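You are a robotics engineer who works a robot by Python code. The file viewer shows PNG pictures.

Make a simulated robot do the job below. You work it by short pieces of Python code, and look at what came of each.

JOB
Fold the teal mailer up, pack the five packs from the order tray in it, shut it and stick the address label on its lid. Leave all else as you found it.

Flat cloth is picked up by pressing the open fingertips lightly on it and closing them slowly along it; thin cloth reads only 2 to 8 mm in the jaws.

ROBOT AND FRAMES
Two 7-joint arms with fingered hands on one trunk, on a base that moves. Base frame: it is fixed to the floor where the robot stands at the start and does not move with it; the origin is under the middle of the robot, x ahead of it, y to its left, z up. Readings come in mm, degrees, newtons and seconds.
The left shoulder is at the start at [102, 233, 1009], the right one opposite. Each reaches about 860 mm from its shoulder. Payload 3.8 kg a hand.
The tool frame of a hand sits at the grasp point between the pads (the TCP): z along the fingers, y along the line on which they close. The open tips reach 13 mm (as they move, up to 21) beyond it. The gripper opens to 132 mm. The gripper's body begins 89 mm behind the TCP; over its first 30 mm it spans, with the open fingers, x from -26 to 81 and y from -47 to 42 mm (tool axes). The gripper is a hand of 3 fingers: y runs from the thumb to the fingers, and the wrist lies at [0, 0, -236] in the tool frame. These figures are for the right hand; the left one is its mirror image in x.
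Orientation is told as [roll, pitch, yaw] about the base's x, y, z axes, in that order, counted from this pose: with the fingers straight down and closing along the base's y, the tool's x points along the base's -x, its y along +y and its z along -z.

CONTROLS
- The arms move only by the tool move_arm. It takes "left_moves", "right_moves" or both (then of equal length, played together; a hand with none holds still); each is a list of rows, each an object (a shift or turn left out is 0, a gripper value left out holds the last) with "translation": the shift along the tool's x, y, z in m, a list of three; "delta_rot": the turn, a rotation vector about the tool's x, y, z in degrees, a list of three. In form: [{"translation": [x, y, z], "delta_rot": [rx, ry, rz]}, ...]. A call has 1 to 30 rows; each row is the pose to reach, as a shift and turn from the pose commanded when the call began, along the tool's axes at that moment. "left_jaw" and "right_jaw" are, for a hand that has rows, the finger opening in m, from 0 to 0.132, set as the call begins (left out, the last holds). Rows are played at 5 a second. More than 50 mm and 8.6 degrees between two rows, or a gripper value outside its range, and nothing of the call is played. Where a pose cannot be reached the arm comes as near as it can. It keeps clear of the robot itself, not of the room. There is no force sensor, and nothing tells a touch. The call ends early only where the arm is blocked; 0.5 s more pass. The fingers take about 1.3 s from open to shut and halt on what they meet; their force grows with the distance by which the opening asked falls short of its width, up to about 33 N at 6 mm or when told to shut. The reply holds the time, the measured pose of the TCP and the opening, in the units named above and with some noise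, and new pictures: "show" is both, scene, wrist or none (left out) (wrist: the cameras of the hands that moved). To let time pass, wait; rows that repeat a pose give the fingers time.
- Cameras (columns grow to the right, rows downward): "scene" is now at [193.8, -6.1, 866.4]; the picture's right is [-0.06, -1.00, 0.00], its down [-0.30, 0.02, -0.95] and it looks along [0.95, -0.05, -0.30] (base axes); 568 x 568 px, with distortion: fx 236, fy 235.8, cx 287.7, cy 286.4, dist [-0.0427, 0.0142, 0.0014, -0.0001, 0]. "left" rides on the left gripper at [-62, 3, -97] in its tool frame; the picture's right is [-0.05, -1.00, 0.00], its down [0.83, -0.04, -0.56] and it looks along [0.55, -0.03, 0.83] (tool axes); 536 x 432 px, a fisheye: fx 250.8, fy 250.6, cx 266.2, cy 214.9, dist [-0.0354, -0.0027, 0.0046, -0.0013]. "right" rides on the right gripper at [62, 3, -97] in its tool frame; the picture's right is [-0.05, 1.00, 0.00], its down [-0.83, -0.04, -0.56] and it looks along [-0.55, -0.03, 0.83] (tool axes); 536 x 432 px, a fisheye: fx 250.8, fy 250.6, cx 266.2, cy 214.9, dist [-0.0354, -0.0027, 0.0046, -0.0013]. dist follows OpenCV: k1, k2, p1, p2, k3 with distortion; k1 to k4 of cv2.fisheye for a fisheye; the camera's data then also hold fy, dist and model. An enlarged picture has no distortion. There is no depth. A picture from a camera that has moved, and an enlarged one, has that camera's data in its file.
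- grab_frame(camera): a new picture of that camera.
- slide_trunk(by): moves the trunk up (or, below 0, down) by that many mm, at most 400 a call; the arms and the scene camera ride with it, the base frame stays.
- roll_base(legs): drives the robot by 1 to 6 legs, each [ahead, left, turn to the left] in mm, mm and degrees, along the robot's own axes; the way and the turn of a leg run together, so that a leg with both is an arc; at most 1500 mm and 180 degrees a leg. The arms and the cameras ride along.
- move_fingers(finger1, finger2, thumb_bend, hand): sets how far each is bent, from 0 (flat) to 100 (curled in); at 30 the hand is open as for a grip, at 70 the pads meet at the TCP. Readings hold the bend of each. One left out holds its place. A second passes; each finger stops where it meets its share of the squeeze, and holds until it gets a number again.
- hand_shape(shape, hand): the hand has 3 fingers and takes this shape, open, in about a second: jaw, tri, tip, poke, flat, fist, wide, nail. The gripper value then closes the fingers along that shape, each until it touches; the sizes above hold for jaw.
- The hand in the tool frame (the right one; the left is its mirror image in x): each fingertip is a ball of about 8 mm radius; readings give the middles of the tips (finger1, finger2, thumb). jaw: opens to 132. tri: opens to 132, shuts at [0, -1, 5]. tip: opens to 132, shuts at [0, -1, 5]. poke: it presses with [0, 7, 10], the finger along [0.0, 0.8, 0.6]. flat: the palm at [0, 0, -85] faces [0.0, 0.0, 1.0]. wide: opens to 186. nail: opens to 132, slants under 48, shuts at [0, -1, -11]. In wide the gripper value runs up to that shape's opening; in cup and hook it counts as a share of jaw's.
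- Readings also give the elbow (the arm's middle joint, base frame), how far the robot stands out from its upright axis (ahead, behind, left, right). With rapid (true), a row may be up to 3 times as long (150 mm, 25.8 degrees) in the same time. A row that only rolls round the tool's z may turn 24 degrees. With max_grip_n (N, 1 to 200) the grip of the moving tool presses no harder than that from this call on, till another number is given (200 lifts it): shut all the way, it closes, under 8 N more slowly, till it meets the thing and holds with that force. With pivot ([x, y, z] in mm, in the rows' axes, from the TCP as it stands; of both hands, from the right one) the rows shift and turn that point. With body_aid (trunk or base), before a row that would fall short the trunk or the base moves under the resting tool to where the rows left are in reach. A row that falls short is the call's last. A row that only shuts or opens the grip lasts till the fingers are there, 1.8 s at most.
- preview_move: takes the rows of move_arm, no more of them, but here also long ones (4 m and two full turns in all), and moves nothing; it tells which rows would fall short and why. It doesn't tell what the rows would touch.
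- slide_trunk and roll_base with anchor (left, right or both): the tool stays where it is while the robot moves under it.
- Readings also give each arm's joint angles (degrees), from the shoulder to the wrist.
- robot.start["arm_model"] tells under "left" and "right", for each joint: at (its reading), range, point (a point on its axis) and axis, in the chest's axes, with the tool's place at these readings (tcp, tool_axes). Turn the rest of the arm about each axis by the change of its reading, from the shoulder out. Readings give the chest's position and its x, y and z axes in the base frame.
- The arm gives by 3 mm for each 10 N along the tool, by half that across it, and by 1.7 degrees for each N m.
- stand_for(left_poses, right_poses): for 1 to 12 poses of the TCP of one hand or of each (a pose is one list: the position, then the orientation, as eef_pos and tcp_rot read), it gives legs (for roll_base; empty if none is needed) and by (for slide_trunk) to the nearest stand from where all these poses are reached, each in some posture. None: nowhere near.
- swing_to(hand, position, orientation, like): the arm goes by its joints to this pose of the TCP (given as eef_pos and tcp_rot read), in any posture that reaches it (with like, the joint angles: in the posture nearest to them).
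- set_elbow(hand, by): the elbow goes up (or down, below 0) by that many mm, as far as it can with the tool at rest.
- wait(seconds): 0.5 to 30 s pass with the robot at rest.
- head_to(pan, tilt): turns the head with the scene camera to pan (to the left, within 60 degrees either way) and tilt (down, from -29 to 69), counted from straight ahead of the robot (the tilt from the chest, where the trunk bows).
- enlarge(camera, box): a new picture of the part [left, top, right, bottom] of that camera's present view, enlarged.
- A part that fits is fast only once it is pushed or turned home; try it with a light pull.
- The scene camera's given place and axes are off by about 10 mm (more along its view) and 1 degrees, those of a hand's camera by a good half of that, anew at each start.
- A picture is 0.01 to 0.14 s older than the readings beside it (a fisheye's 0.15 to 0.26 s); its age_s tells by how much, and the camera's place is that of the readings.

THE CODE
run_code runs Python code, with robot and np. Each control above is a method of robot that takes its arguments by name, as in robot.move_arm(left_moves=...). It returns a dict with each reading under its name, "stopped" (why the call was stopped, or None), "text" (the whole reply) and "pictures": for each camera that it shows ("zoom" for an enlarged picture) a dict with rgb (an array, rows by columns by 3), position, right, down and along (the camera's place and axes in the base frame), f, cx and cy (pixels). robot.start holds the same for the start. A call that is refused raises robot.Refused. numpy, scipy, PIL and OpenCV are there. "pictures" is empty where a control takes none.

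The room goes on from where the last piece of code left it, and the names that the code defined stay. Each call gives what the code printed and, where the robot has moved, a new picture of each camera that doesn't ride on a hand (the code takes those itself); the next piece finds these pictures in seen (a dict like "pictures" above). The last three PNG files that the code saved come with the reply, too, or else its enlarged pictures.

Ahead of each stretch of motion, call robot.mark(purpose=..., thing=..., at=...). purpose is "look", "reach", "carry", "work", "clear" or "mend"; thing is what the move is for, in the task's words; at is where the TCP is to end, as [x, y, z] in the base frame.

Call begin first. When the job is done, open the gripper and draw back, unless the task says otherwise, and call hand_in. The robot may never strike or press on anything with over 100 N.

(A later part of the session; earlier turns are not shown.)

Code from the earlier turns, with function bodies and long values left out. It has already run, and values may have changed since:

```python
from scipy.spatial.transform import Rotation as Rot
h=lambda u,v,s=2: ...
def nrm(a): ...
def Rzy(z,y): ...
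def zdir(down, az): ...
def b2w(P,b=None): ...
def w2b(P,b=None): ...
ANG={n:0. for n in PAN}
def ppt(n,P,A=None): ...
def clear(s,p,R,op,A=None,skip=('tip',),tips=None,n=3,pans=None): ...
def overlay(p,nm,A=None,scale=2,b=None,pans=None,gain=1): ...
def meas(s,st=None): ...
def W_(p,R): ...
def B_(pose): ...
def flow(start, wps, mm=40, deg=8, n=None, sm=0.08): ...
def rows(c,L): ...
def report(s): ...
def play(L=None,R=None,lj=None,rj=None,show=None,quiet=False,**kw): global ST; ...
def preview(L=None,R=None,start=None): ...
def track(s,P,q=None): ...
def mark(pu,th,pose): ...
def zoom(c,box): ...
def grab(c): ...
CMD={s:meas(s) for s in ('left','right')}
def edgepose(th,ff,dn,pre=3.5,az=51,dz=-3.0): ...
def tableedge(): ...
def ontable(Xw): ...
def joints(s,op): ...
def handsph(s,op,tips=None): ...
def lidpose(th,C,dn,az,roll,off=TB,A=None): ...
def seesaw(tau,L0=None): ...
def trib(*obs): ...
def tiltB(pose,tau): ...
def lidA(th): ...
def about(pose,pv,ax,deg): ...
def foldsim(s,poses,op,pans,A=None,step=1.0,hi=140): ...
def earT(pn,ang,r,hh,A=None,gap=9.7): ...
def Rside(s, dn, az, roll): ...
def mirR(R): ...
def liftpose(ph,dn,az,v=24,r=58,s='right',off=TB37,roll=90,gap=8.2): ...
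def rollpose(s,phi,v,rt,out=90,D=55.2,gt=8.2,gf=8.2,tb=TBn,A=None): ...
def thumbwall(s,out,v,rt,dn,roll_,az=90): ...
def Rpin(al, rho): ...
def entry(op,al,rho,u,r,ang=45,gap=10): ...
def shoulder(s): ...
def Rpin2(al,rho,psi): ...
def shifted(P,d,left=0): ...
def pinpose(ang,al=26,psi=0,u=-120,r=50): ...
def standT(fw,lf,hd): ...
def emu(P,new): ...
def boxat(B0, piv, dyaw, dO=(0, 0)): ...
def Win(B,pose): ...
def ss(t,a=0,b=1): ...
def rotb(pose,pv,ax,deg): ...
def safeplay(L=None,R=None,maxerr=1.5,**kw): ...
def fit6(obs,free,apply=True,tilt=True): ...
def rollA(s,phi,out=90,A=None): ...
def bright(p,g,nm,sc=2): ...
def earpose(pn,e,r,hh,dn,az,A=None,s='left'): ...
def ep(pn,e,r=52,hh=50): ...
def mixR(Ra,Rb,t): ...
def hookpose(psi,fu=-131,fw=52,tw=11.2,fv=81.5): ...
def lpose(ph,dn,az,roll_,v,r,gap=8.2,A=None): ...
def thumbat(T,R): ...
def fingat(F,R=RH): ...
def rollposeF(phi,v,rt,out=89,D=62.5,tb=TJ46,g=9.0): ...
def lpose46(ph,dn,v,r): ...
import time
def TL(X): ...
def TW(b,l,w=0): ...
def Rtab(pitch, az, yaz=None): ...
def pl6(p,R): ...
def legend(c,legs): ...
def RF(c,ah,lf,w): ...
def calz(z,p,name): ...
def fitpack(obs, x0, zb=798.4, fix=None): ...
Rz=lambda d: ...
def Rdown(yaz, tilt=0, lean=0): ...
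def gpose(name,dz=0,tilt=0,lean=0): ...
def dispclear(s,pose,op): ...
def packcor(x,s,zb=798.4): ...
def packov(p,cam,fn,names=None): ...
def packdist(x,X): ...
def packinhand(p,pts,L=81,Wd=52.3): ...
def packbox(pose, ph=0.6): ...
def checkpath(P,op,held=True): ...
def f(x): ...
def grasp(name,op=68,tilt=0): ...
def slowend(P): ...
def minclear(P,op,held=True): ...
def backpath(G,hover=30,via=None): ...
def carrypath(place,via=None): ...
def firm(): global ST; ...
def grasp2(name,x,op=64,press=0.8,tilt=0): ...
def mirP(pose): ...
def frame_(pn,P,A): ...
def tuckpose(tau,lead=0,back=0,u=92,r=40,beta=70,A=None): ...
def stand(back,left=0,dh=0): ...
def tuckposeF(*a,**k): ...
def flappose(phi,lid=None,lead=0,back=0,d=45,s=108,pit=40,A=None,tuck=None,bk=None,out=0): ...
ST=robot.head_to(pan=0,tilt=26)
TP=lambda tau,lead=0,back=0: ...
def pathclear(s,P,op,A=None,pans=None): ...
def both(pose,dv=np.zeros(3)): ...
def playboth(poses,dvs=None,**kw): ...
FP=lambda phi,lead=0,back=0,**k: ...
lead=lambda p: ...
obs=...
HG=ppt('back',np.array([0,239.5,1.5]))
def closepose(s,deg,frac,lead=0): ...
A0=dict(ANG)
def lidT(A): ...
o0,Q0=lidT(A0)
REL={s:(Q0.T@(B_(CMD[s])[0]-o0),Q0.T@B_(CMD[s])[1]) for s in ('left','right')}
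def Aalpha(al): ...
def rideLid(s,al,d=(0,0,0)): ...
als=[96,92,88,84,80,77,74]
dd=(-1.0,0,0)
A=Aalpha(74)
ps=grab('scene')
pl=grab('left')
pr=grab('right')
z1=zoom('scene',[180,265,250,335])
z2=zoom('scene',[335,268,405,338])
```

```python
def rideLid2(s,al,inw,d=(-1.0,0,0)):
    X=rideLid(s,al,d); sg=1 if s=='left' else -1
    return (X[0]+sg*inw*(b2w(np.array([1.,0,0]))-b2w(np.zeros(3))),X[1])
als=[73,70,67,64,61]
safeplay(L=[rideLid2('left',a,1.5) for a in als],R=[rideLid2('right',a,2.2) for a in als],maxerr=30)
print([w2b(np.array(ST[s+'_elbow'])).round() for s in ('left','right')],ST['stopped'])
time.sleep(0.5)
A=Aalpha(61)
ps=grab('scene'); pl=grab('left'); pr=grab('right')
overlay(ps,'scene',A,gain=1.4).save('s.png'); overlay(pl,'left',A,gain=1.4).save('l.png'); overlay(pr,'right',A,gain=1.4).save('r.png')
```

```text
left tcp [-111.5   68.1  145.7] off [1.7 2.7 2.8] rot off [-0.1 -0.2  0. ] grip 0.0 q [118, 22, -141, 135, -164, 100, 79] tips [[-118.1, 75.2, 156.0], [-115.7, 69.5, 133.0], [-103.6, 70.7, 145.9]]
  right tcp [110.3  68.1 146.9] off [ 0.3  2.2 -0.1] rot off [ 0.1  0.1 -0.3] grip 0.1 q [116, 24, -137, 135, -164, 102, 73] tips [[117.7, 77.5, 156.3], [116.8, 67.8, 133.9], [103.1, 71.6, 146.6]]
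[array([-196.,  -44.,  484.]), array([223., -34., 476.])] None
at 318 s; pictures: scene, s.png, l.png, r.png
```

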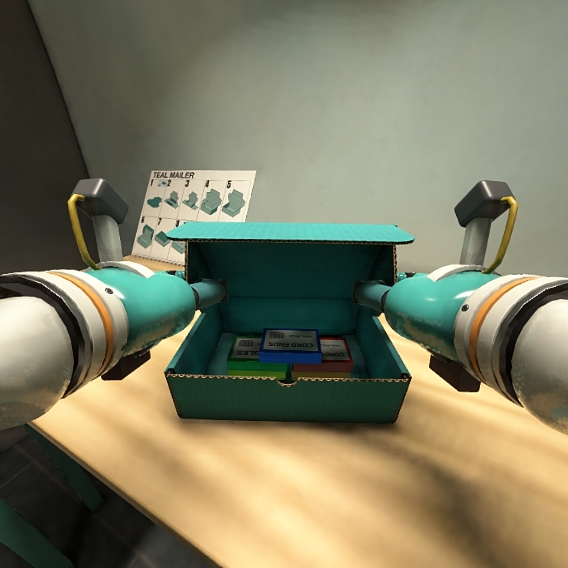

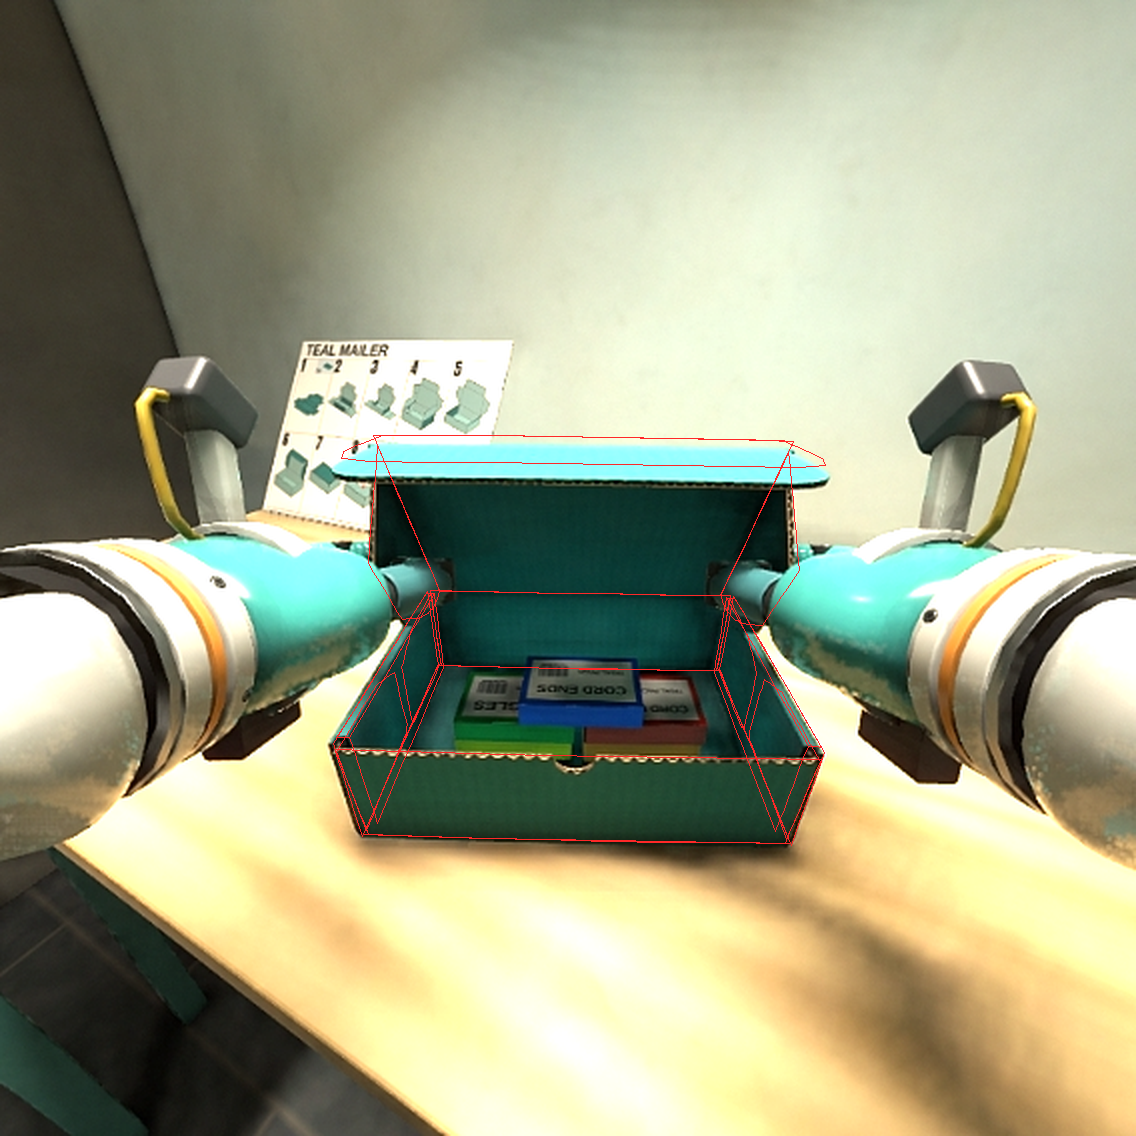

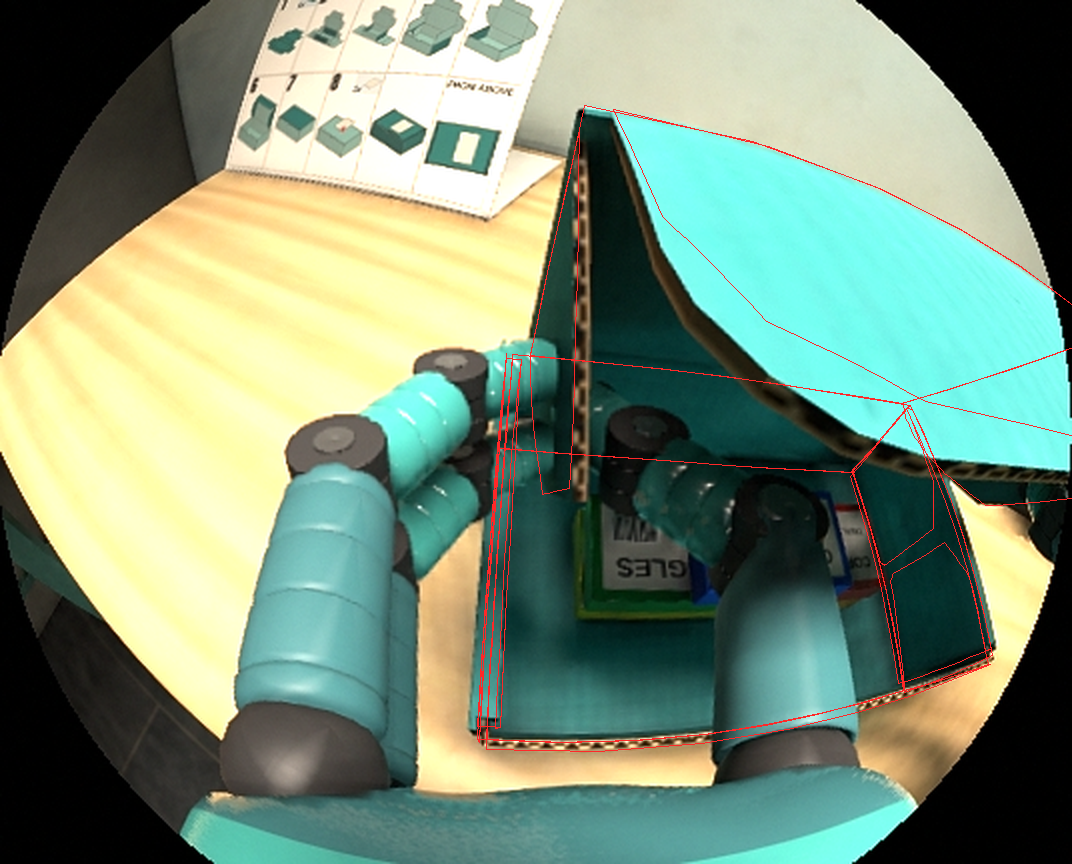

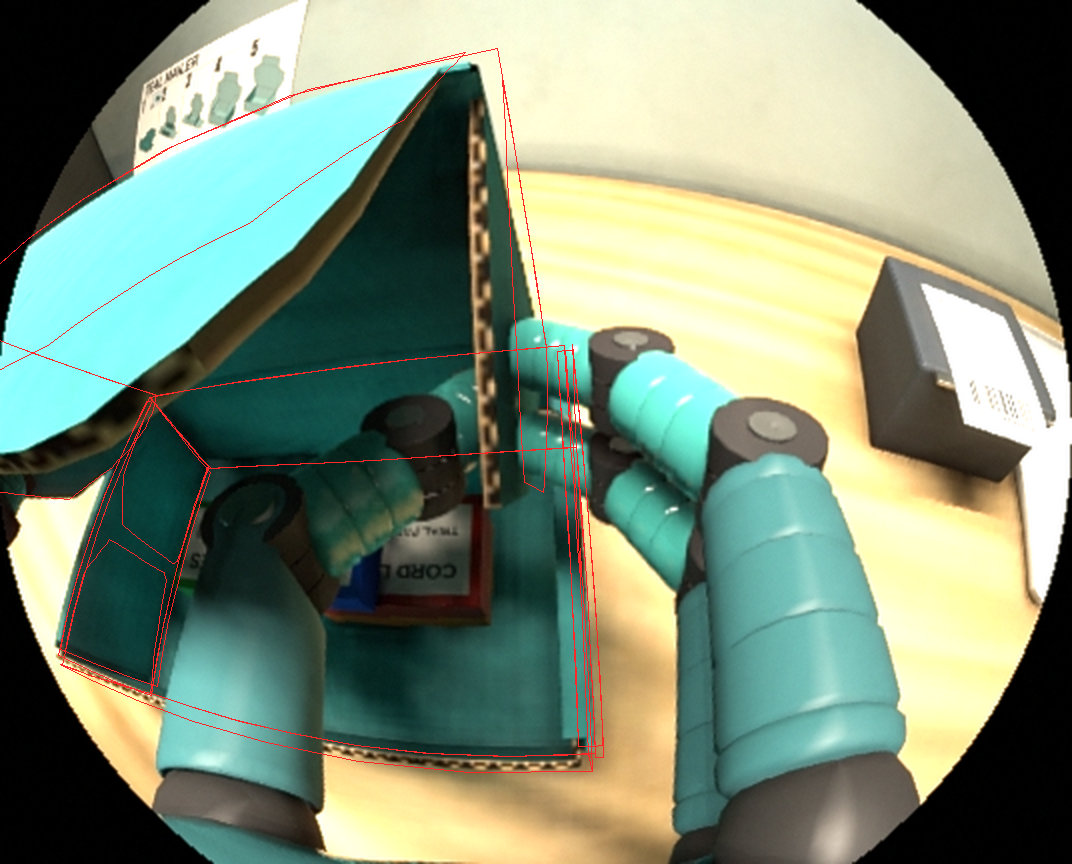

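```python
def lagged(X,deg):
    p,R=B_(X); c=p+R@np.array([0,0,4.5]); return W_(*rotb((p,R),c,[1,0,0],-deg))
als=[58.5,56,53.5,51,49]
PL=[lagged(rideLid2('left',a,1.5),(61-a)*0.25) for a in als]; PR=[lagged(rideLid2('right',a,2.2),(61-a)*0.25) for a in als]
r=robot.preview_move(left_moves=rows(CMD['left'],PL),right_moves=rows(CMD['right'],PR)) if False else None
preview(PL,PR)
print(clear('right',*B_(PR[-1]),3,dict(Aalpha(49),tuck=62),skip=(),pans=['front','topR','outR','tuck']))
```

```text
every row is in reach
left fingertips at the last pose, as now bent (base frame): [[643.0, 82.0, 931.0], [641.0, 79.0, 907.0], [641.0, 67.0, 920.0]]
right fingertips at the last pose, as now bent (base frame): [[655.0, -154.0, 933.0], [650.0, -154.0, 909.0], [650.0, -140.0, 922.0]]
[(25.2, 'topR', 'f2tip'), (26.1, 'tuck', 'cam'), (27.7, 'outR', 'f2tip')]
at 318 s; pictures: scene
```

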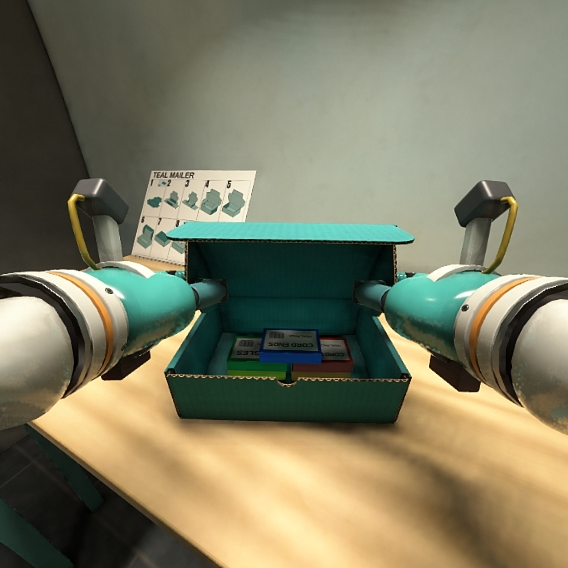

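```python
play(L=PL,R=PR)
print([w2b(np.array(ST[s+'_elbow'])).round() for s in ('left','right')],ST['stopped'])
time.sleep(0.5)
A=dict(Aalpha(49),tuck=63)
ps=grab('scene'); pl=grab('left'); pr=grab('right')
overlay(ps,'scene',A,gain=1.4).save('s.png'); overlay(pl,'left',A,gain=1.4).save('l.png'); overlay(pr,'right',A,gain=1.4).save('r.png')
```

```text
left tcp [-113.4   58.5  125.1] off [-0.2  4.4  3.7] rot off [ 0.  -0.1 -0.1] grip 0.0 q [111, 11, -147, 130, -163, 113, 87] tips [[-120.0, 63.9, 136.4], [-117.7, 61.9, 112.7], [-105.5, 61.0, 125.7]]
  right tcp [110.6  55.9 127.1] off [0.6 2.1 1.5] rot off [ 0.1  0.2 -0.5] grip 0.1 q [110, 12, -143, 129, -163, 114, 82] tips [[118.0, 63.7, 137.8], [117.1, 57.6, 114.2], [103.3, 59.4, 127.3]]
[array([-154.,  -41.,  426.]), array([169., -34., 422.])] None
at 319 s; pictures: scene, s.png, l.png, r.png
```

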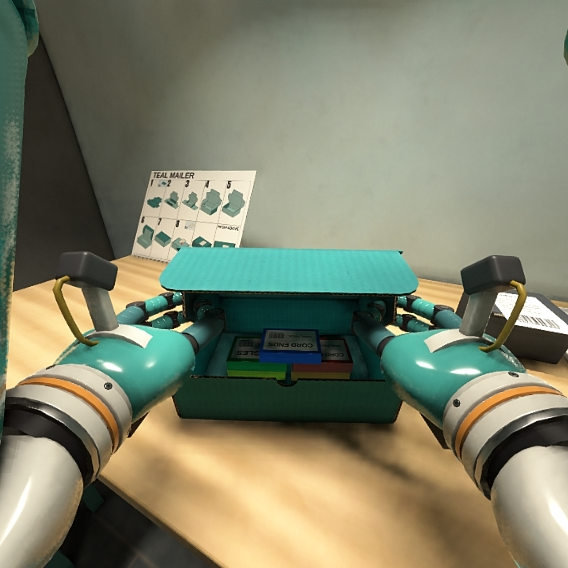

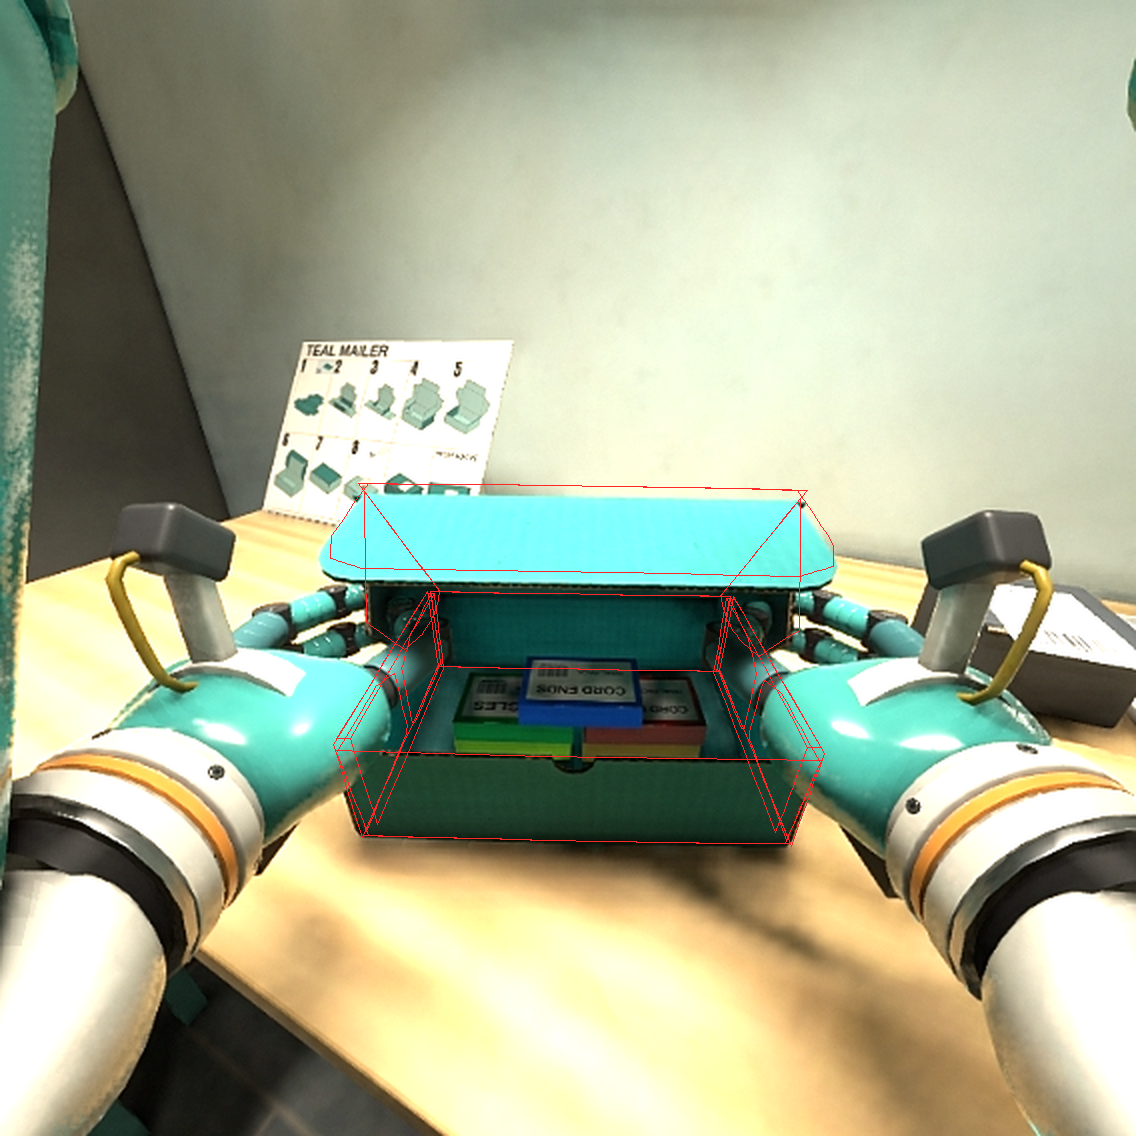

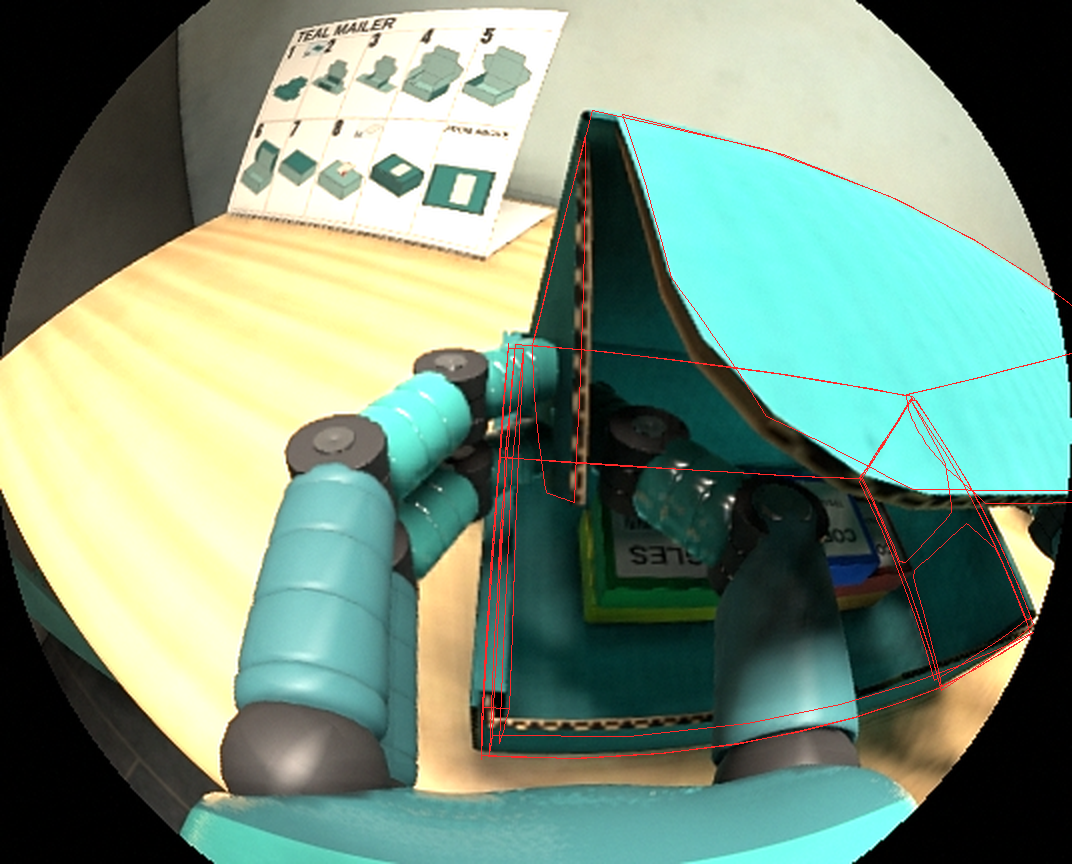

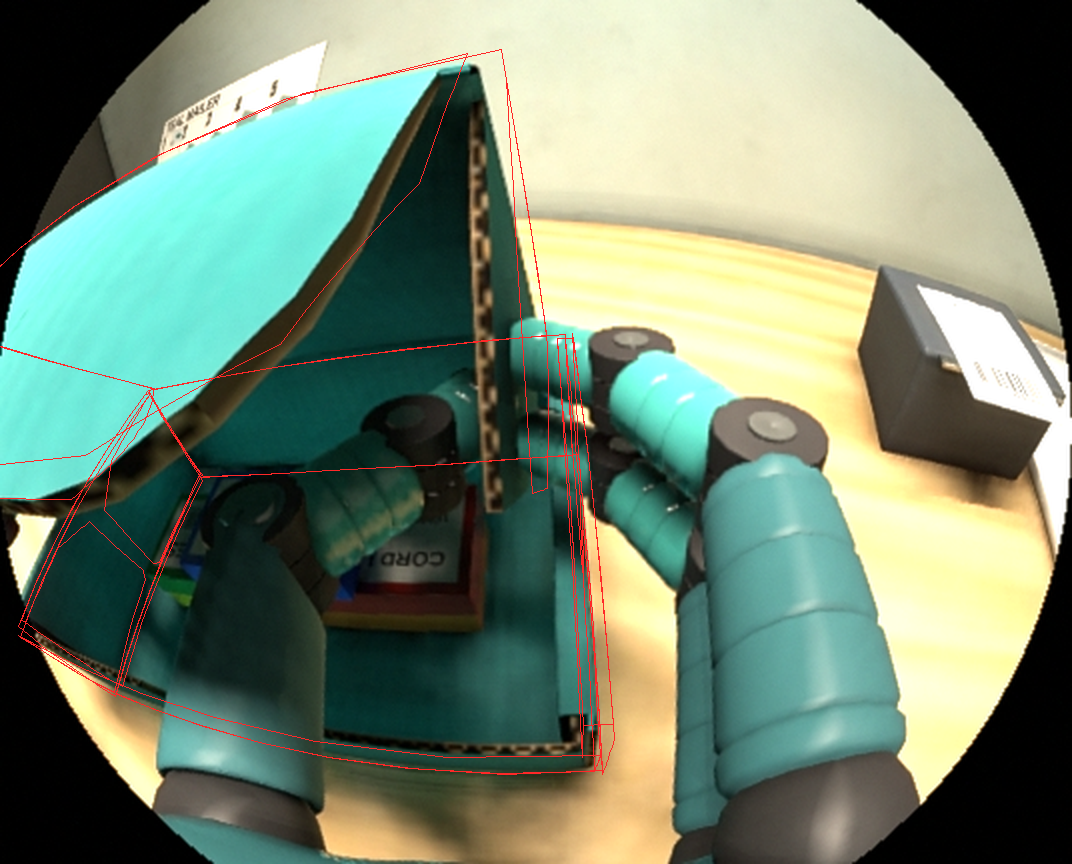

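```python
ANG.update(Aalpha(48)); ANG.update(tuck=62,flR=92,flL=94)
obs=[(ps,'scene','lid',(-115.5,399,1.5),h(358,498)),(ps,'scene','lid',(115.5,399,1.5),h(803,503)),(ps,'scene','tuck',(0,467.5,1.5),h(580,585)),(ps,'scene','base',(-126.5,-1.5,0),h(360,836)),(ps,'scene','base',(126.5,-1.5,0),h(791,845)),
(pl,'left','lid',(-115.5,399,1.5),h(588,115)),(pl,'left','front',(-123.5,-75.5,1.5),h(489,724)),(pl,'left','flL',(-181,368.5,1.5),h(581,501)),(pl,'left','base',(-128,-1.5,0),h(474,748)),
(pr,'right','lid',(115.5,399,1.5),h(473,70)),(pr,'right','front',(123.5,-75.5,1.5),h(579,748)),(pr,'right','flR',(181,368.5,1.5),h(493,510)),(pr,'right','base',(128,-1.5,0),h(593,765))]
fit6(obs,['front','lid','tuck','flR','flL'],tilt=False)
def Aal(al,tau=None): 
    A=dict(ANG,back=90,lid=90-al)
    if tau is not None: A['tuck']=tau
    return A
OPS=58; TH=np.array([0,-(OPS/2+8.5),4.4]); FI=np.array([0,OPS/2+8.5,5.2])
def straddle(al,tau,r=38,u=10,gap=0.0,gapt=0.0):
    A=Aal(al,tau)
    F=ppt('tuck',np.array([u,399+r,-8.0-gap]),A); D=np.linalg.norm(FI-TH)
    ss_=np.arange(159,40,-0.25); T=np.array([ppt('lid',np.array([u,239.5+s,-8.0-gapt]),A) for s in ss_])
    i=np.argmax(np.linalg.norm(T-F,axis=1)>=D); y=nrm(F-T[i]); x=np.array([1.,0,0]); R=np.c_[x,y,np.cross(x,y)]
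    return (T[i]-R@TH,R),ss_[i],A
for al,tau in [(48,62),(46,75),(42,90),(36,104),(30,111),(25,112),(20,108),(17,104)]:
    (p,R),s_,A=straddle(al,tau); tip=ppt('tuck',np.array([0,467.5,1.5]),A)
    print(al,tau,p.round(),'pitch',round(np.degrees(np.arcsin(R[1,2]))),'s',s_,'tip',tip[1:].round(),'wrist',(p-236*R[:,2]).round(),clear('right',p,R,OPS,A,n=2,pans=['lid','tuck','front']))
Rb=B_(CMD['right']); pit=lambda R,d: Rot.from_euler('x',-d,degrees=True).as_matrix()@R
S_pre=straddle(48,62,gap=14,gapt=14)[0]
ex=[(Rb[0]+np.array([3,-26,3.]),pit(Rb[1],3)),(Rb[0]+np.array([16,-52,8.]),pit(Rb[1],8)),(Rb[0]+np.array([62,-55,22.]),pit(Rb[1],24))]
Rv_=Rzy(zdir(62,25),[1,-0.3,0])
go=[(np.array([190,15,205.]),Rv_),(np.array([120,45,248.]),mixR(Rv_,S_pre[1],0.65)),(S_pre[0]+np.array([25,3,22.]),S_pre[1]),S_pre]
P1=flow(CMD['right'],[W_(*x) for x in ex],22,6); P2=flow(P1[-1],[W_(*x) for x in go],40,8)
for X in P1: print(B_(X)[0].round(),clear('right',*B_(X),26,ANG,n=2,skip=()))
for X in P2: print(B_(X)[0].round(),clear('right',*B_(X),58,ANG,n=2,skip=()))
print(len(P1),len(P2),track('right',P1+P2)); preview(None,P1+P2)
```

```text
d [-1.5  2.8 -0. ] rot u,v,w [-0.    0.   -0.28] {'front': np.float64(85.8), 'lid': np.float64(43.1), 'tuck': np.float64(61.8), 'flR': np.float64(96.5), 'flL': np.float64(97.5)} res mm [4.  2.4 1.8 2.3 3.8 3.1 0.9 1.9 1.5 3.1 3.  0.1 3.7]
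48 62 [ 10.  54. 190.] pitch -17 s 121.25 tip [-10. 180.] wrist [ 10. 124. 415.] [(8.7, 'lid', 'thd'), (8.7, 'tuck', 'f1d')]
46 75 [ 10.  52. 180.] pitch -10 s 117.5 tip [ -8. 160.] wrist [ 10.  95. 412.] [(8.4, 'tuck', 'f1d'), (8.6, 'lid', 'thd')]
42 90 [ 10.  50. 165.] pitch -3 s 110.75 tip [ -1. 134.] wrist [ 10.  61. 401.] [(7.5, 'tuck', 'f1d'), (8.4, 'lid', 'thd')]
36 104 [ 10.  48. 147.] pitch 4 s 102.25 tip [  8. 108.] wrist [ 10.  30. 383.] [(6.3, 'tuck', 'f1d'), (8.4, 'lid', 'thd')]
30 111 [ 10.  46. 133.] pitch 10 s 97.25 tip [14. 90.] wrist [ 10.   5. 365.] [(5.4, 'tuck', 'f1d'), (8.4, 'lid', 'thd')]
25 112 [ 10.  42. 122.] pitch 15 s 96.5 tip [15. 77.] wrist [ 10. -19. 350.] [(5.3, 'tuck', 'f1d'), (8.4, 'lid', 'thd')]
20 108 [ 10.  36. 112.] pitch 20 s 99.5 tip [11. 64.] wrist [ 10. -46. 333.] [(5.9, 'tuck', 'f1d'), (8.4, 'lid', 'thd')]
17 104 [ 10.  32. 106.] pitch 23 s 102.25 tip [ 7. 56.] wrist [ 10. -62. 323.] [(6.3, 'tuck', 'f1d'), (8.4, 'lid', 'thd')]
[114.  33. 128.] [(6.8, 'flR', 'thtip'), (25.3, 'tuck', 'thp')]
[120.  16. 130.] [(2.6, 'flR', 'thtip'), (25.8, 'tuck', 'thm')]
[130.   1. 134.] [(13.8, 'flR', 'thtip'), (25.1, 'tuck', 'thm')]
[144.  -2. 139.] [(20.5, 'flR', 'thtip'), (23.6, 'tuck', 'thm')]
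[159.  -3. 143.] [(24.9, 'tuck', 'thm'), (31.3, 'flR', 'thtip')]
[174.  -3. 148.] [(32.4, 'tuck', 'thm'), (44.0, 'flR', 'thtip')]
[177.   0. 160.] [(20.4, 'tuck', 'thd'), (36.0, 'flR', 'thtip')]
[181.   4. 172.] [(21.9, 'tuck', 'thd'), (39.0, 'flR', 'thtip')]
[184.   8. 184.] [(27.6, 'tuck', 'thd'), (41.7, 'lid', 'thtip')]
[187.  12. 196.] [(34.0, 'tuck', 'thtip'), (40.0, 'lid', 'thtip')]
[184.  17. 207.] [(35.8, 'tuck', 'thtip'), (36.9, 'lid', 'thtip')]
[175.  21. 214.] [(30.9, 'lid', 'thtip'), (32.4, 'tuck', 'thtip')]
[165.  26. 220.] [(26.6, 'lid', 'thtip'), (28.9, 'tuck', 'thtip')]
[156.  30. 226.] [(26.3, 'lid', 'thtip'), (27.9, 'tuck', 'thtip')]
[146.  34. 232.] [(29.7, 'lid', 'thtip'), (30.5, 'tuck', 'thtip')]
[136.  38. 238.] [(35.3, 'lid', 'thtip'), (35.5, 'tuck', 'thtip')]
[125.  42. 243.] [(40.7, 'lid', 'thtip'), (40.9, 'tuck', 'thtip')]
[110.  46. 245.] [(42.2, 'lid', 'thtip'), (42.6, 'tuck', 'thtip')]
[ 90.  48. 241.] [(40.0, 'lid', 'thtip'), (40.6, 'tuck', 'thtip')]
[ 67.  51. 237.] [(36.7, 'lid', 'thtip'), (37.5, 'tuck', 'thtip')]
[ 40.  53. 228.] [(30.2, 'lid', 'thtip'), (31.7, 'tuck', 'f1tip')]
[ 10.  51. 208.] [(14.2, 'tuck', 'f1tip'), (14.9, 'lid', 'thtip')]
6 16 (array([114.,  35., -94.,  83., -59.,  81.,  66.]), np.float64(104.6), np.float64(0.0))
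right hand would fall short: row 4, 5, 6, 7, 8, 9, 10, 11, 12, 13, 14, 15, 16, 17 (row 4: joint 3, 4 at its end (1 is at the shoulder); short by 8.0 mm and 2.0 degrees; another posture of the arm reaches the last pose; with body_aid the robot looks for a place from which the rows are in reach)
right fingertips at the last pose, as now bent (base frame): [[637.0, -58.0, 1000.0], [636.0, -34.0, 1001.0], [650.0, -45.0, 1000.0]]
at 319 s; pictures: scene
```

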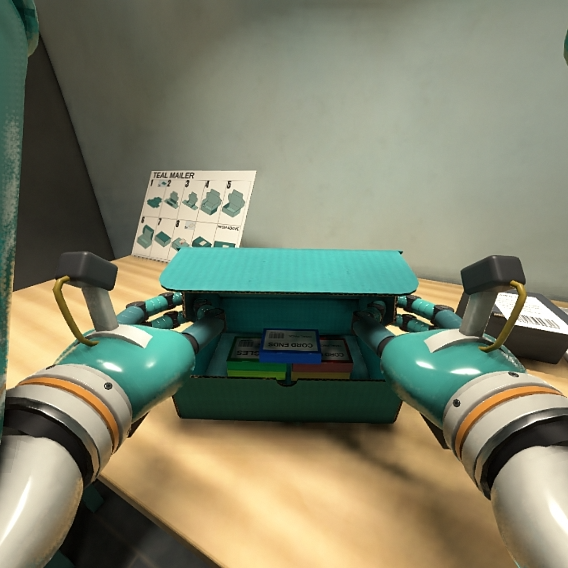

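```python
def byw(tcp,wr,yref=(1,0,0)):
    tcp=np.array(tcp,float); return (tcp,Rzy(tcp-np.array(wr,float),yref))
p0,R0b=B_(CMD['right']); wr0=p0-236*R0b[:,2]; print(p0.round(),wr0.round(),R0b[:,1].round(2))
ex=[(p0+np.array([0,-26,1.]),pit(R0b,1)),byw((120,-2,130),(116,-236,135)),byw((145,-3,134),(114,-232,160)),byw((176,5,142),(114,-215,195))]
go=[byw((190,45,170),(135,-150,290)),byw((185,62,218),(165,-60,420),(1,-0.25,0)),(np.array([125,55,250.]),mixR(byw((185,62,218),(165,-60,420),(1,-0.25,0))[1],S_pre[1],0.65)),(S_pre[0]+np.array([25,3,22.]),S_pre[1]),S_pre]
P1=flow(CMD['right'],[W_(*x) for x in ex],20,5); P2=flow(P1[-1],[W_(*x) for x in go],40,8)
q=None
for i,X in enumerate(P1+P2):
    q,e,m=track('right',[X],q); print(B_(X)[0].round(),clear('right',*B_(X),26 if i<len(P1) else 58,ANG,n=1,skip=()),np.round(q).astype(int).tolist(),round(float(e),1))
print(len(P1),len(P2)); preview(None,P1+P2)
```

```text
[112.  52. 126.] [ 119. -181.  164.] [ 1.    0.03 -0.03]
[112.  33. 126.] [(8.8, 'flR', 'thtip')] [117, -1, -147, 132, -150, 112, 98] 12.0
[115.  15. 128.] [(6.5, 'flR', 'thtip')] [117, -9, -147, 132, -141, 114, 106] 27.2
[119.   2. 130.] [(12.9, 'flR', 'thtip')] [117, -16, -147, 131, -132, 115, 113] 44.8
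[134.  -3. 132.] [(14.5, 'flR', 'thtip')] [118, -15, -147, 132, -128, 114, 113] 27.6
[148.  -2. 135.] [(19.6, 'flR', 'thtip')] [120, -13, -147, 134, -127, 110, 112] 14.2
[162.   1. 138.] [(28.3, 'flR', 'thd')] [122, -10, -147, 136, -127, 106, 110] 3.4
[176.   5. 142.] [(29.1, 'tuck', 'thm')] [124, -5, -146, 137, -127, 103, 107] 0.0
[182.  22. 154.] [(11.8, 'tuck', 'thm')] [128, 8, -145, 141, -136, 96, 95] 0.0
[187.  38. 167.] [(7.9, 'tuck', 'thm')] [129, 26, -140, 143, -142, 89, 77] 0.0
[189.  48. 180.] [(14.9, 'tuck', 'thm')] [127, 44, -131, 143, -140, 83, 57] 0.0
[188.  53. 193.] [(17.4, 'lid', 'thm')] [123, 56, -120, 141, -133, 78, 42] 0.0
[186.  58. 206.] [(24.4, 'lid', 'thd')] [121, 64, -111, 137, -122, 73, 30] 0.0
[182.  61. 217.] [(31.5, 'lid', 'thd')] [119, 66, -105, 132, -111, 72, 23] 0.0
[174.  61. 224.] [(33.6, 'lid', 'thtip')] [118, 65, -100, 128, -103, 75, 24] 0.0
[165.  60. 229.] [(34.9, 'lid', 'thtip')] [117, 62, -97, 124, -97, 78, 28] 0.0
[157.  59. 233.] [(37.5, 'lid', 'thtip')] [117, 60, -96, 120, -91, 80, 32] 0.0
[148.  58. 238.] [(40.8, 'lid', 'thtip')] [118, 58, -95, 115, -86, 81, 35] 0.0
[140.  57. 242.] [(44.4, 'lid', 'thtip')] [118, 56, -95, 111, -80, 82, 39] 0.0
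[130.  56. 246.] [(47.5, 'lid', 'thtip')] [119, 54, -95, 106, -75, 83, 43] 0.0
[115.  55. 247.] [(45.0, 'tuck', 'f2tip')] [119, 51, -95, 102, -71, 84, 47] 0.0
[ 94.  55. 243.] [(42.6, 'tuck', 'f2tip')] [118, 48, -95, 97, -67, 84, 52] 0.0
[ 70.  55. 238.] [(39.4, 'tuck', 'f2tip')] [117, 44, -95, 92, -63, 83, 57] 0.0
[ 41.  54. 228.] [(31.2, 'lid', 'thtip')] [116, 40, -95, 87, -59, 82, 62] 0.0
[ 10.  51. 208.] [(14.2, 'tuck', 'f1tip')] [115, 35, -95, 83, -59, 80, 66] 0.0
7 17
right hand would fall short: row 2, 3, 4 (row 2: joint 3, 6 at its end (1 is at the shoulder); short by 10.0 mm and 2.0 degrees; another posture of the arm reaches the last pose; with body_aid the robot looks for a place from which the rows are in reach)
right fingertips at the last pose, as now bent (base frame): [[637.0, -58.0, 1000.0], [636.0, -34.0, 1001.0], [650.0, -45.0, 1000.0]]
at 319 s; pictures: scene
```

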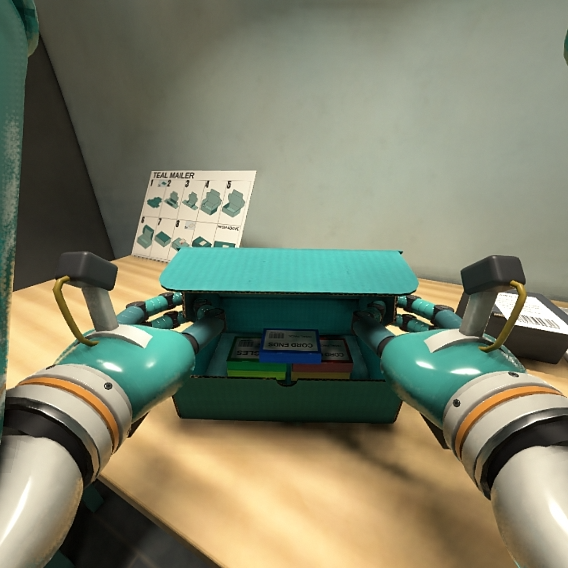

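```python
ex=[byw((112,27,128),(116,-203,178)),byw((119,0,130),(112,-226,196)),byw((145,-4,132),(112,-222,208)),byw((178,2,138),(116,-210,228))]
go=[byw((200,40,165),(140,-150,295)),byw((188,62,218),(165,-60,420),(1,-0.25,0)),(np.array([125,55,250.]),mixR(byw((188,62,218),(165,-60,420),(1,-0.25,0))[1],S_pre[1],0.65)),(S_pre[0]+np.array([25,3,22.]),S_pre[1]),S_pre]
P1=flow(CMD['right'],[W_(*x) for x in ex],20,5); P2=flow(P1[-1],[W_(*x) for x in go],40,8)
q=None
for i,X in enumerate((P1+P2)[:13]):
    q,e,m=track('right',[X],q); print(B_(X)[0].round(),clear('right',*B_(X),26 if i<len(P1) else 58,ANG,n=2,skip=()),np.round(q).astype(int).tolist(),round(float(e),1))
print(len(P1),len(P2)); preview(None,P1+P2)
```

```text
[112.  33. 127.] [(8.5, 'flR', 'thtip'), (26.4, 'tuck', 'thp')] [118, 0, -147, 133, -150, 110, 97] 5.5
[115.  14. 129.] [(6.3, 'flR', 'thtip'), (28.8, 'tuck', 'thm')] [123, -6, -147, 136, -142, 106, 103] 0.6
[124.  -1. 130.] [(13.3, 'flR', 'thtip'), (29.8, 'tuck', 'thm')] [125, -7, -145, 138, -138, 103, 105] 0.0
[142.  -3. 132.] [(17.0, 'flR', 'thtip'), (30.4, 'tuck', 'thm')] [126, -5, -144, 140, -135, 101, 104] 0.0
[160.  -1. 135.] [(28.0, 'flR', 'thtip'), (30.2, 'tuck', 'thm')] [126, -1, -143, 141, -133, 99, 101] 0.0
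[178.   2. 138.] [(30.6, 'tuck', 'thm'), (38.8, 'flR', 'thd')] [126, 4, -143, 141, -132, 97, 97] 0.0
[192.  27. 156.] [(15.4, 'tuck', 'thm'), (27.1, 'flR', 'thd')] [129, 24, -141, 143, -140, 89, 78] 0.0
[196.  42. 174.] [(19.1, 'tuck', 'thm'), (26.5, 'flR', 'thm')] [127, 44, -131, 143, -139, 83, 57] 0.0
[194.  50. 190.] [(22.3, 'lid', 'thm'), (24.4, 'flR', 'thd')] [123, 57, -120, 141, -132, 78, 41] 0.0
[191.  57. 205.] [(27.1, 'lid', 'thd'), (29.7, 'flR', 'thd')] [121, 64, -111, 137, -121, 74, 28] 0.0
[184.  60. 218.] [(33.5, 'lid', 'thd'), (35.2, 'flR', 'thtip')] [119, 66, -104, 132, -109, 73, 23] 0.0
[175.  61. 224.] [(35.1, 'lid', 'thtip'), (36.6, 'flR', 'thtip')] [118, 64, -100, 128, -102, 76, 24] 0.0
[167.  60. 229.] [(35.9, 'lid', 'thtip'), (38.1, 'flR', 'thtip')] [117, 62, -98, 123, -96, 78, 28] 0.0
6 16
every row is in reach
right fingertips at the last pose, as now bent (base frame): [[637.0, -58.0, 1000.0], [636.0, -34.0, 1001.0], [650.0, -45.0, 1000.0]]
at 319 s; pictures: scene
```

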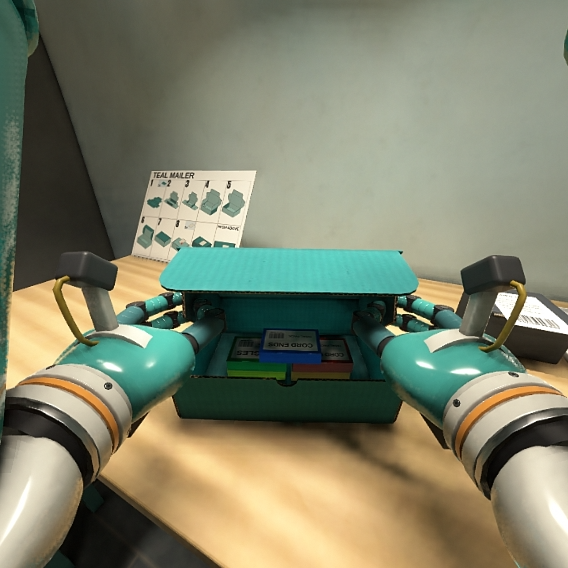

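```python
mark('clear','right side flap of the lid',P1[-1])
play(R=[CMD['right']],rj=24)
play(R=P1); report('left')
time.sleep(0.4)
ps=grab('scene'); pr=grab('right')
bright(ps,1.4,'s.png'); overlay(pr,'right',ANG,gain=1.4).save('r.png')
z2=zoom('scene',[345,265,425,345]); bright(z2,2.0,'b.png')
```

```text
right tcp [111.6  54.8 124. ] off [-0.1  3.3 -1.6] rot off [0.1 0.1 0. ] grip 25.7 q [110, 12, -143, 129, -163, 114, 83] tips [[131.8, 62.8, 134.2], [130.6, 58.3, 110.1], [90.0, 58.3, 123.5]]
  right tcp [178.5   5.2 137.1] off [ 0.5  3.2 -0.9] rot off [-0.1  0.1 -0.4] grip 25.7 q [124, 9, -141, 141, -134, 101, 93] tips [[199.3, 10.0, 148.0], [198.7, 0.0, 125.6], [158.9, 14.0, 132.8]]
  left tcp [-111.4   55.3  124.9] off [0.2 4.6 3.5] rot off [ 0.2  0.  -0.1] grip 0.0 q [112, 11, -146, 130, -163, 114, 87] tips [[-118.0, 60.6, 136.3], [-115.6, 58.7, 112.6], [-103.5, 57.8, 125.5]]
at 323 s; pictures: scene, s.png, r.png, b.png
```

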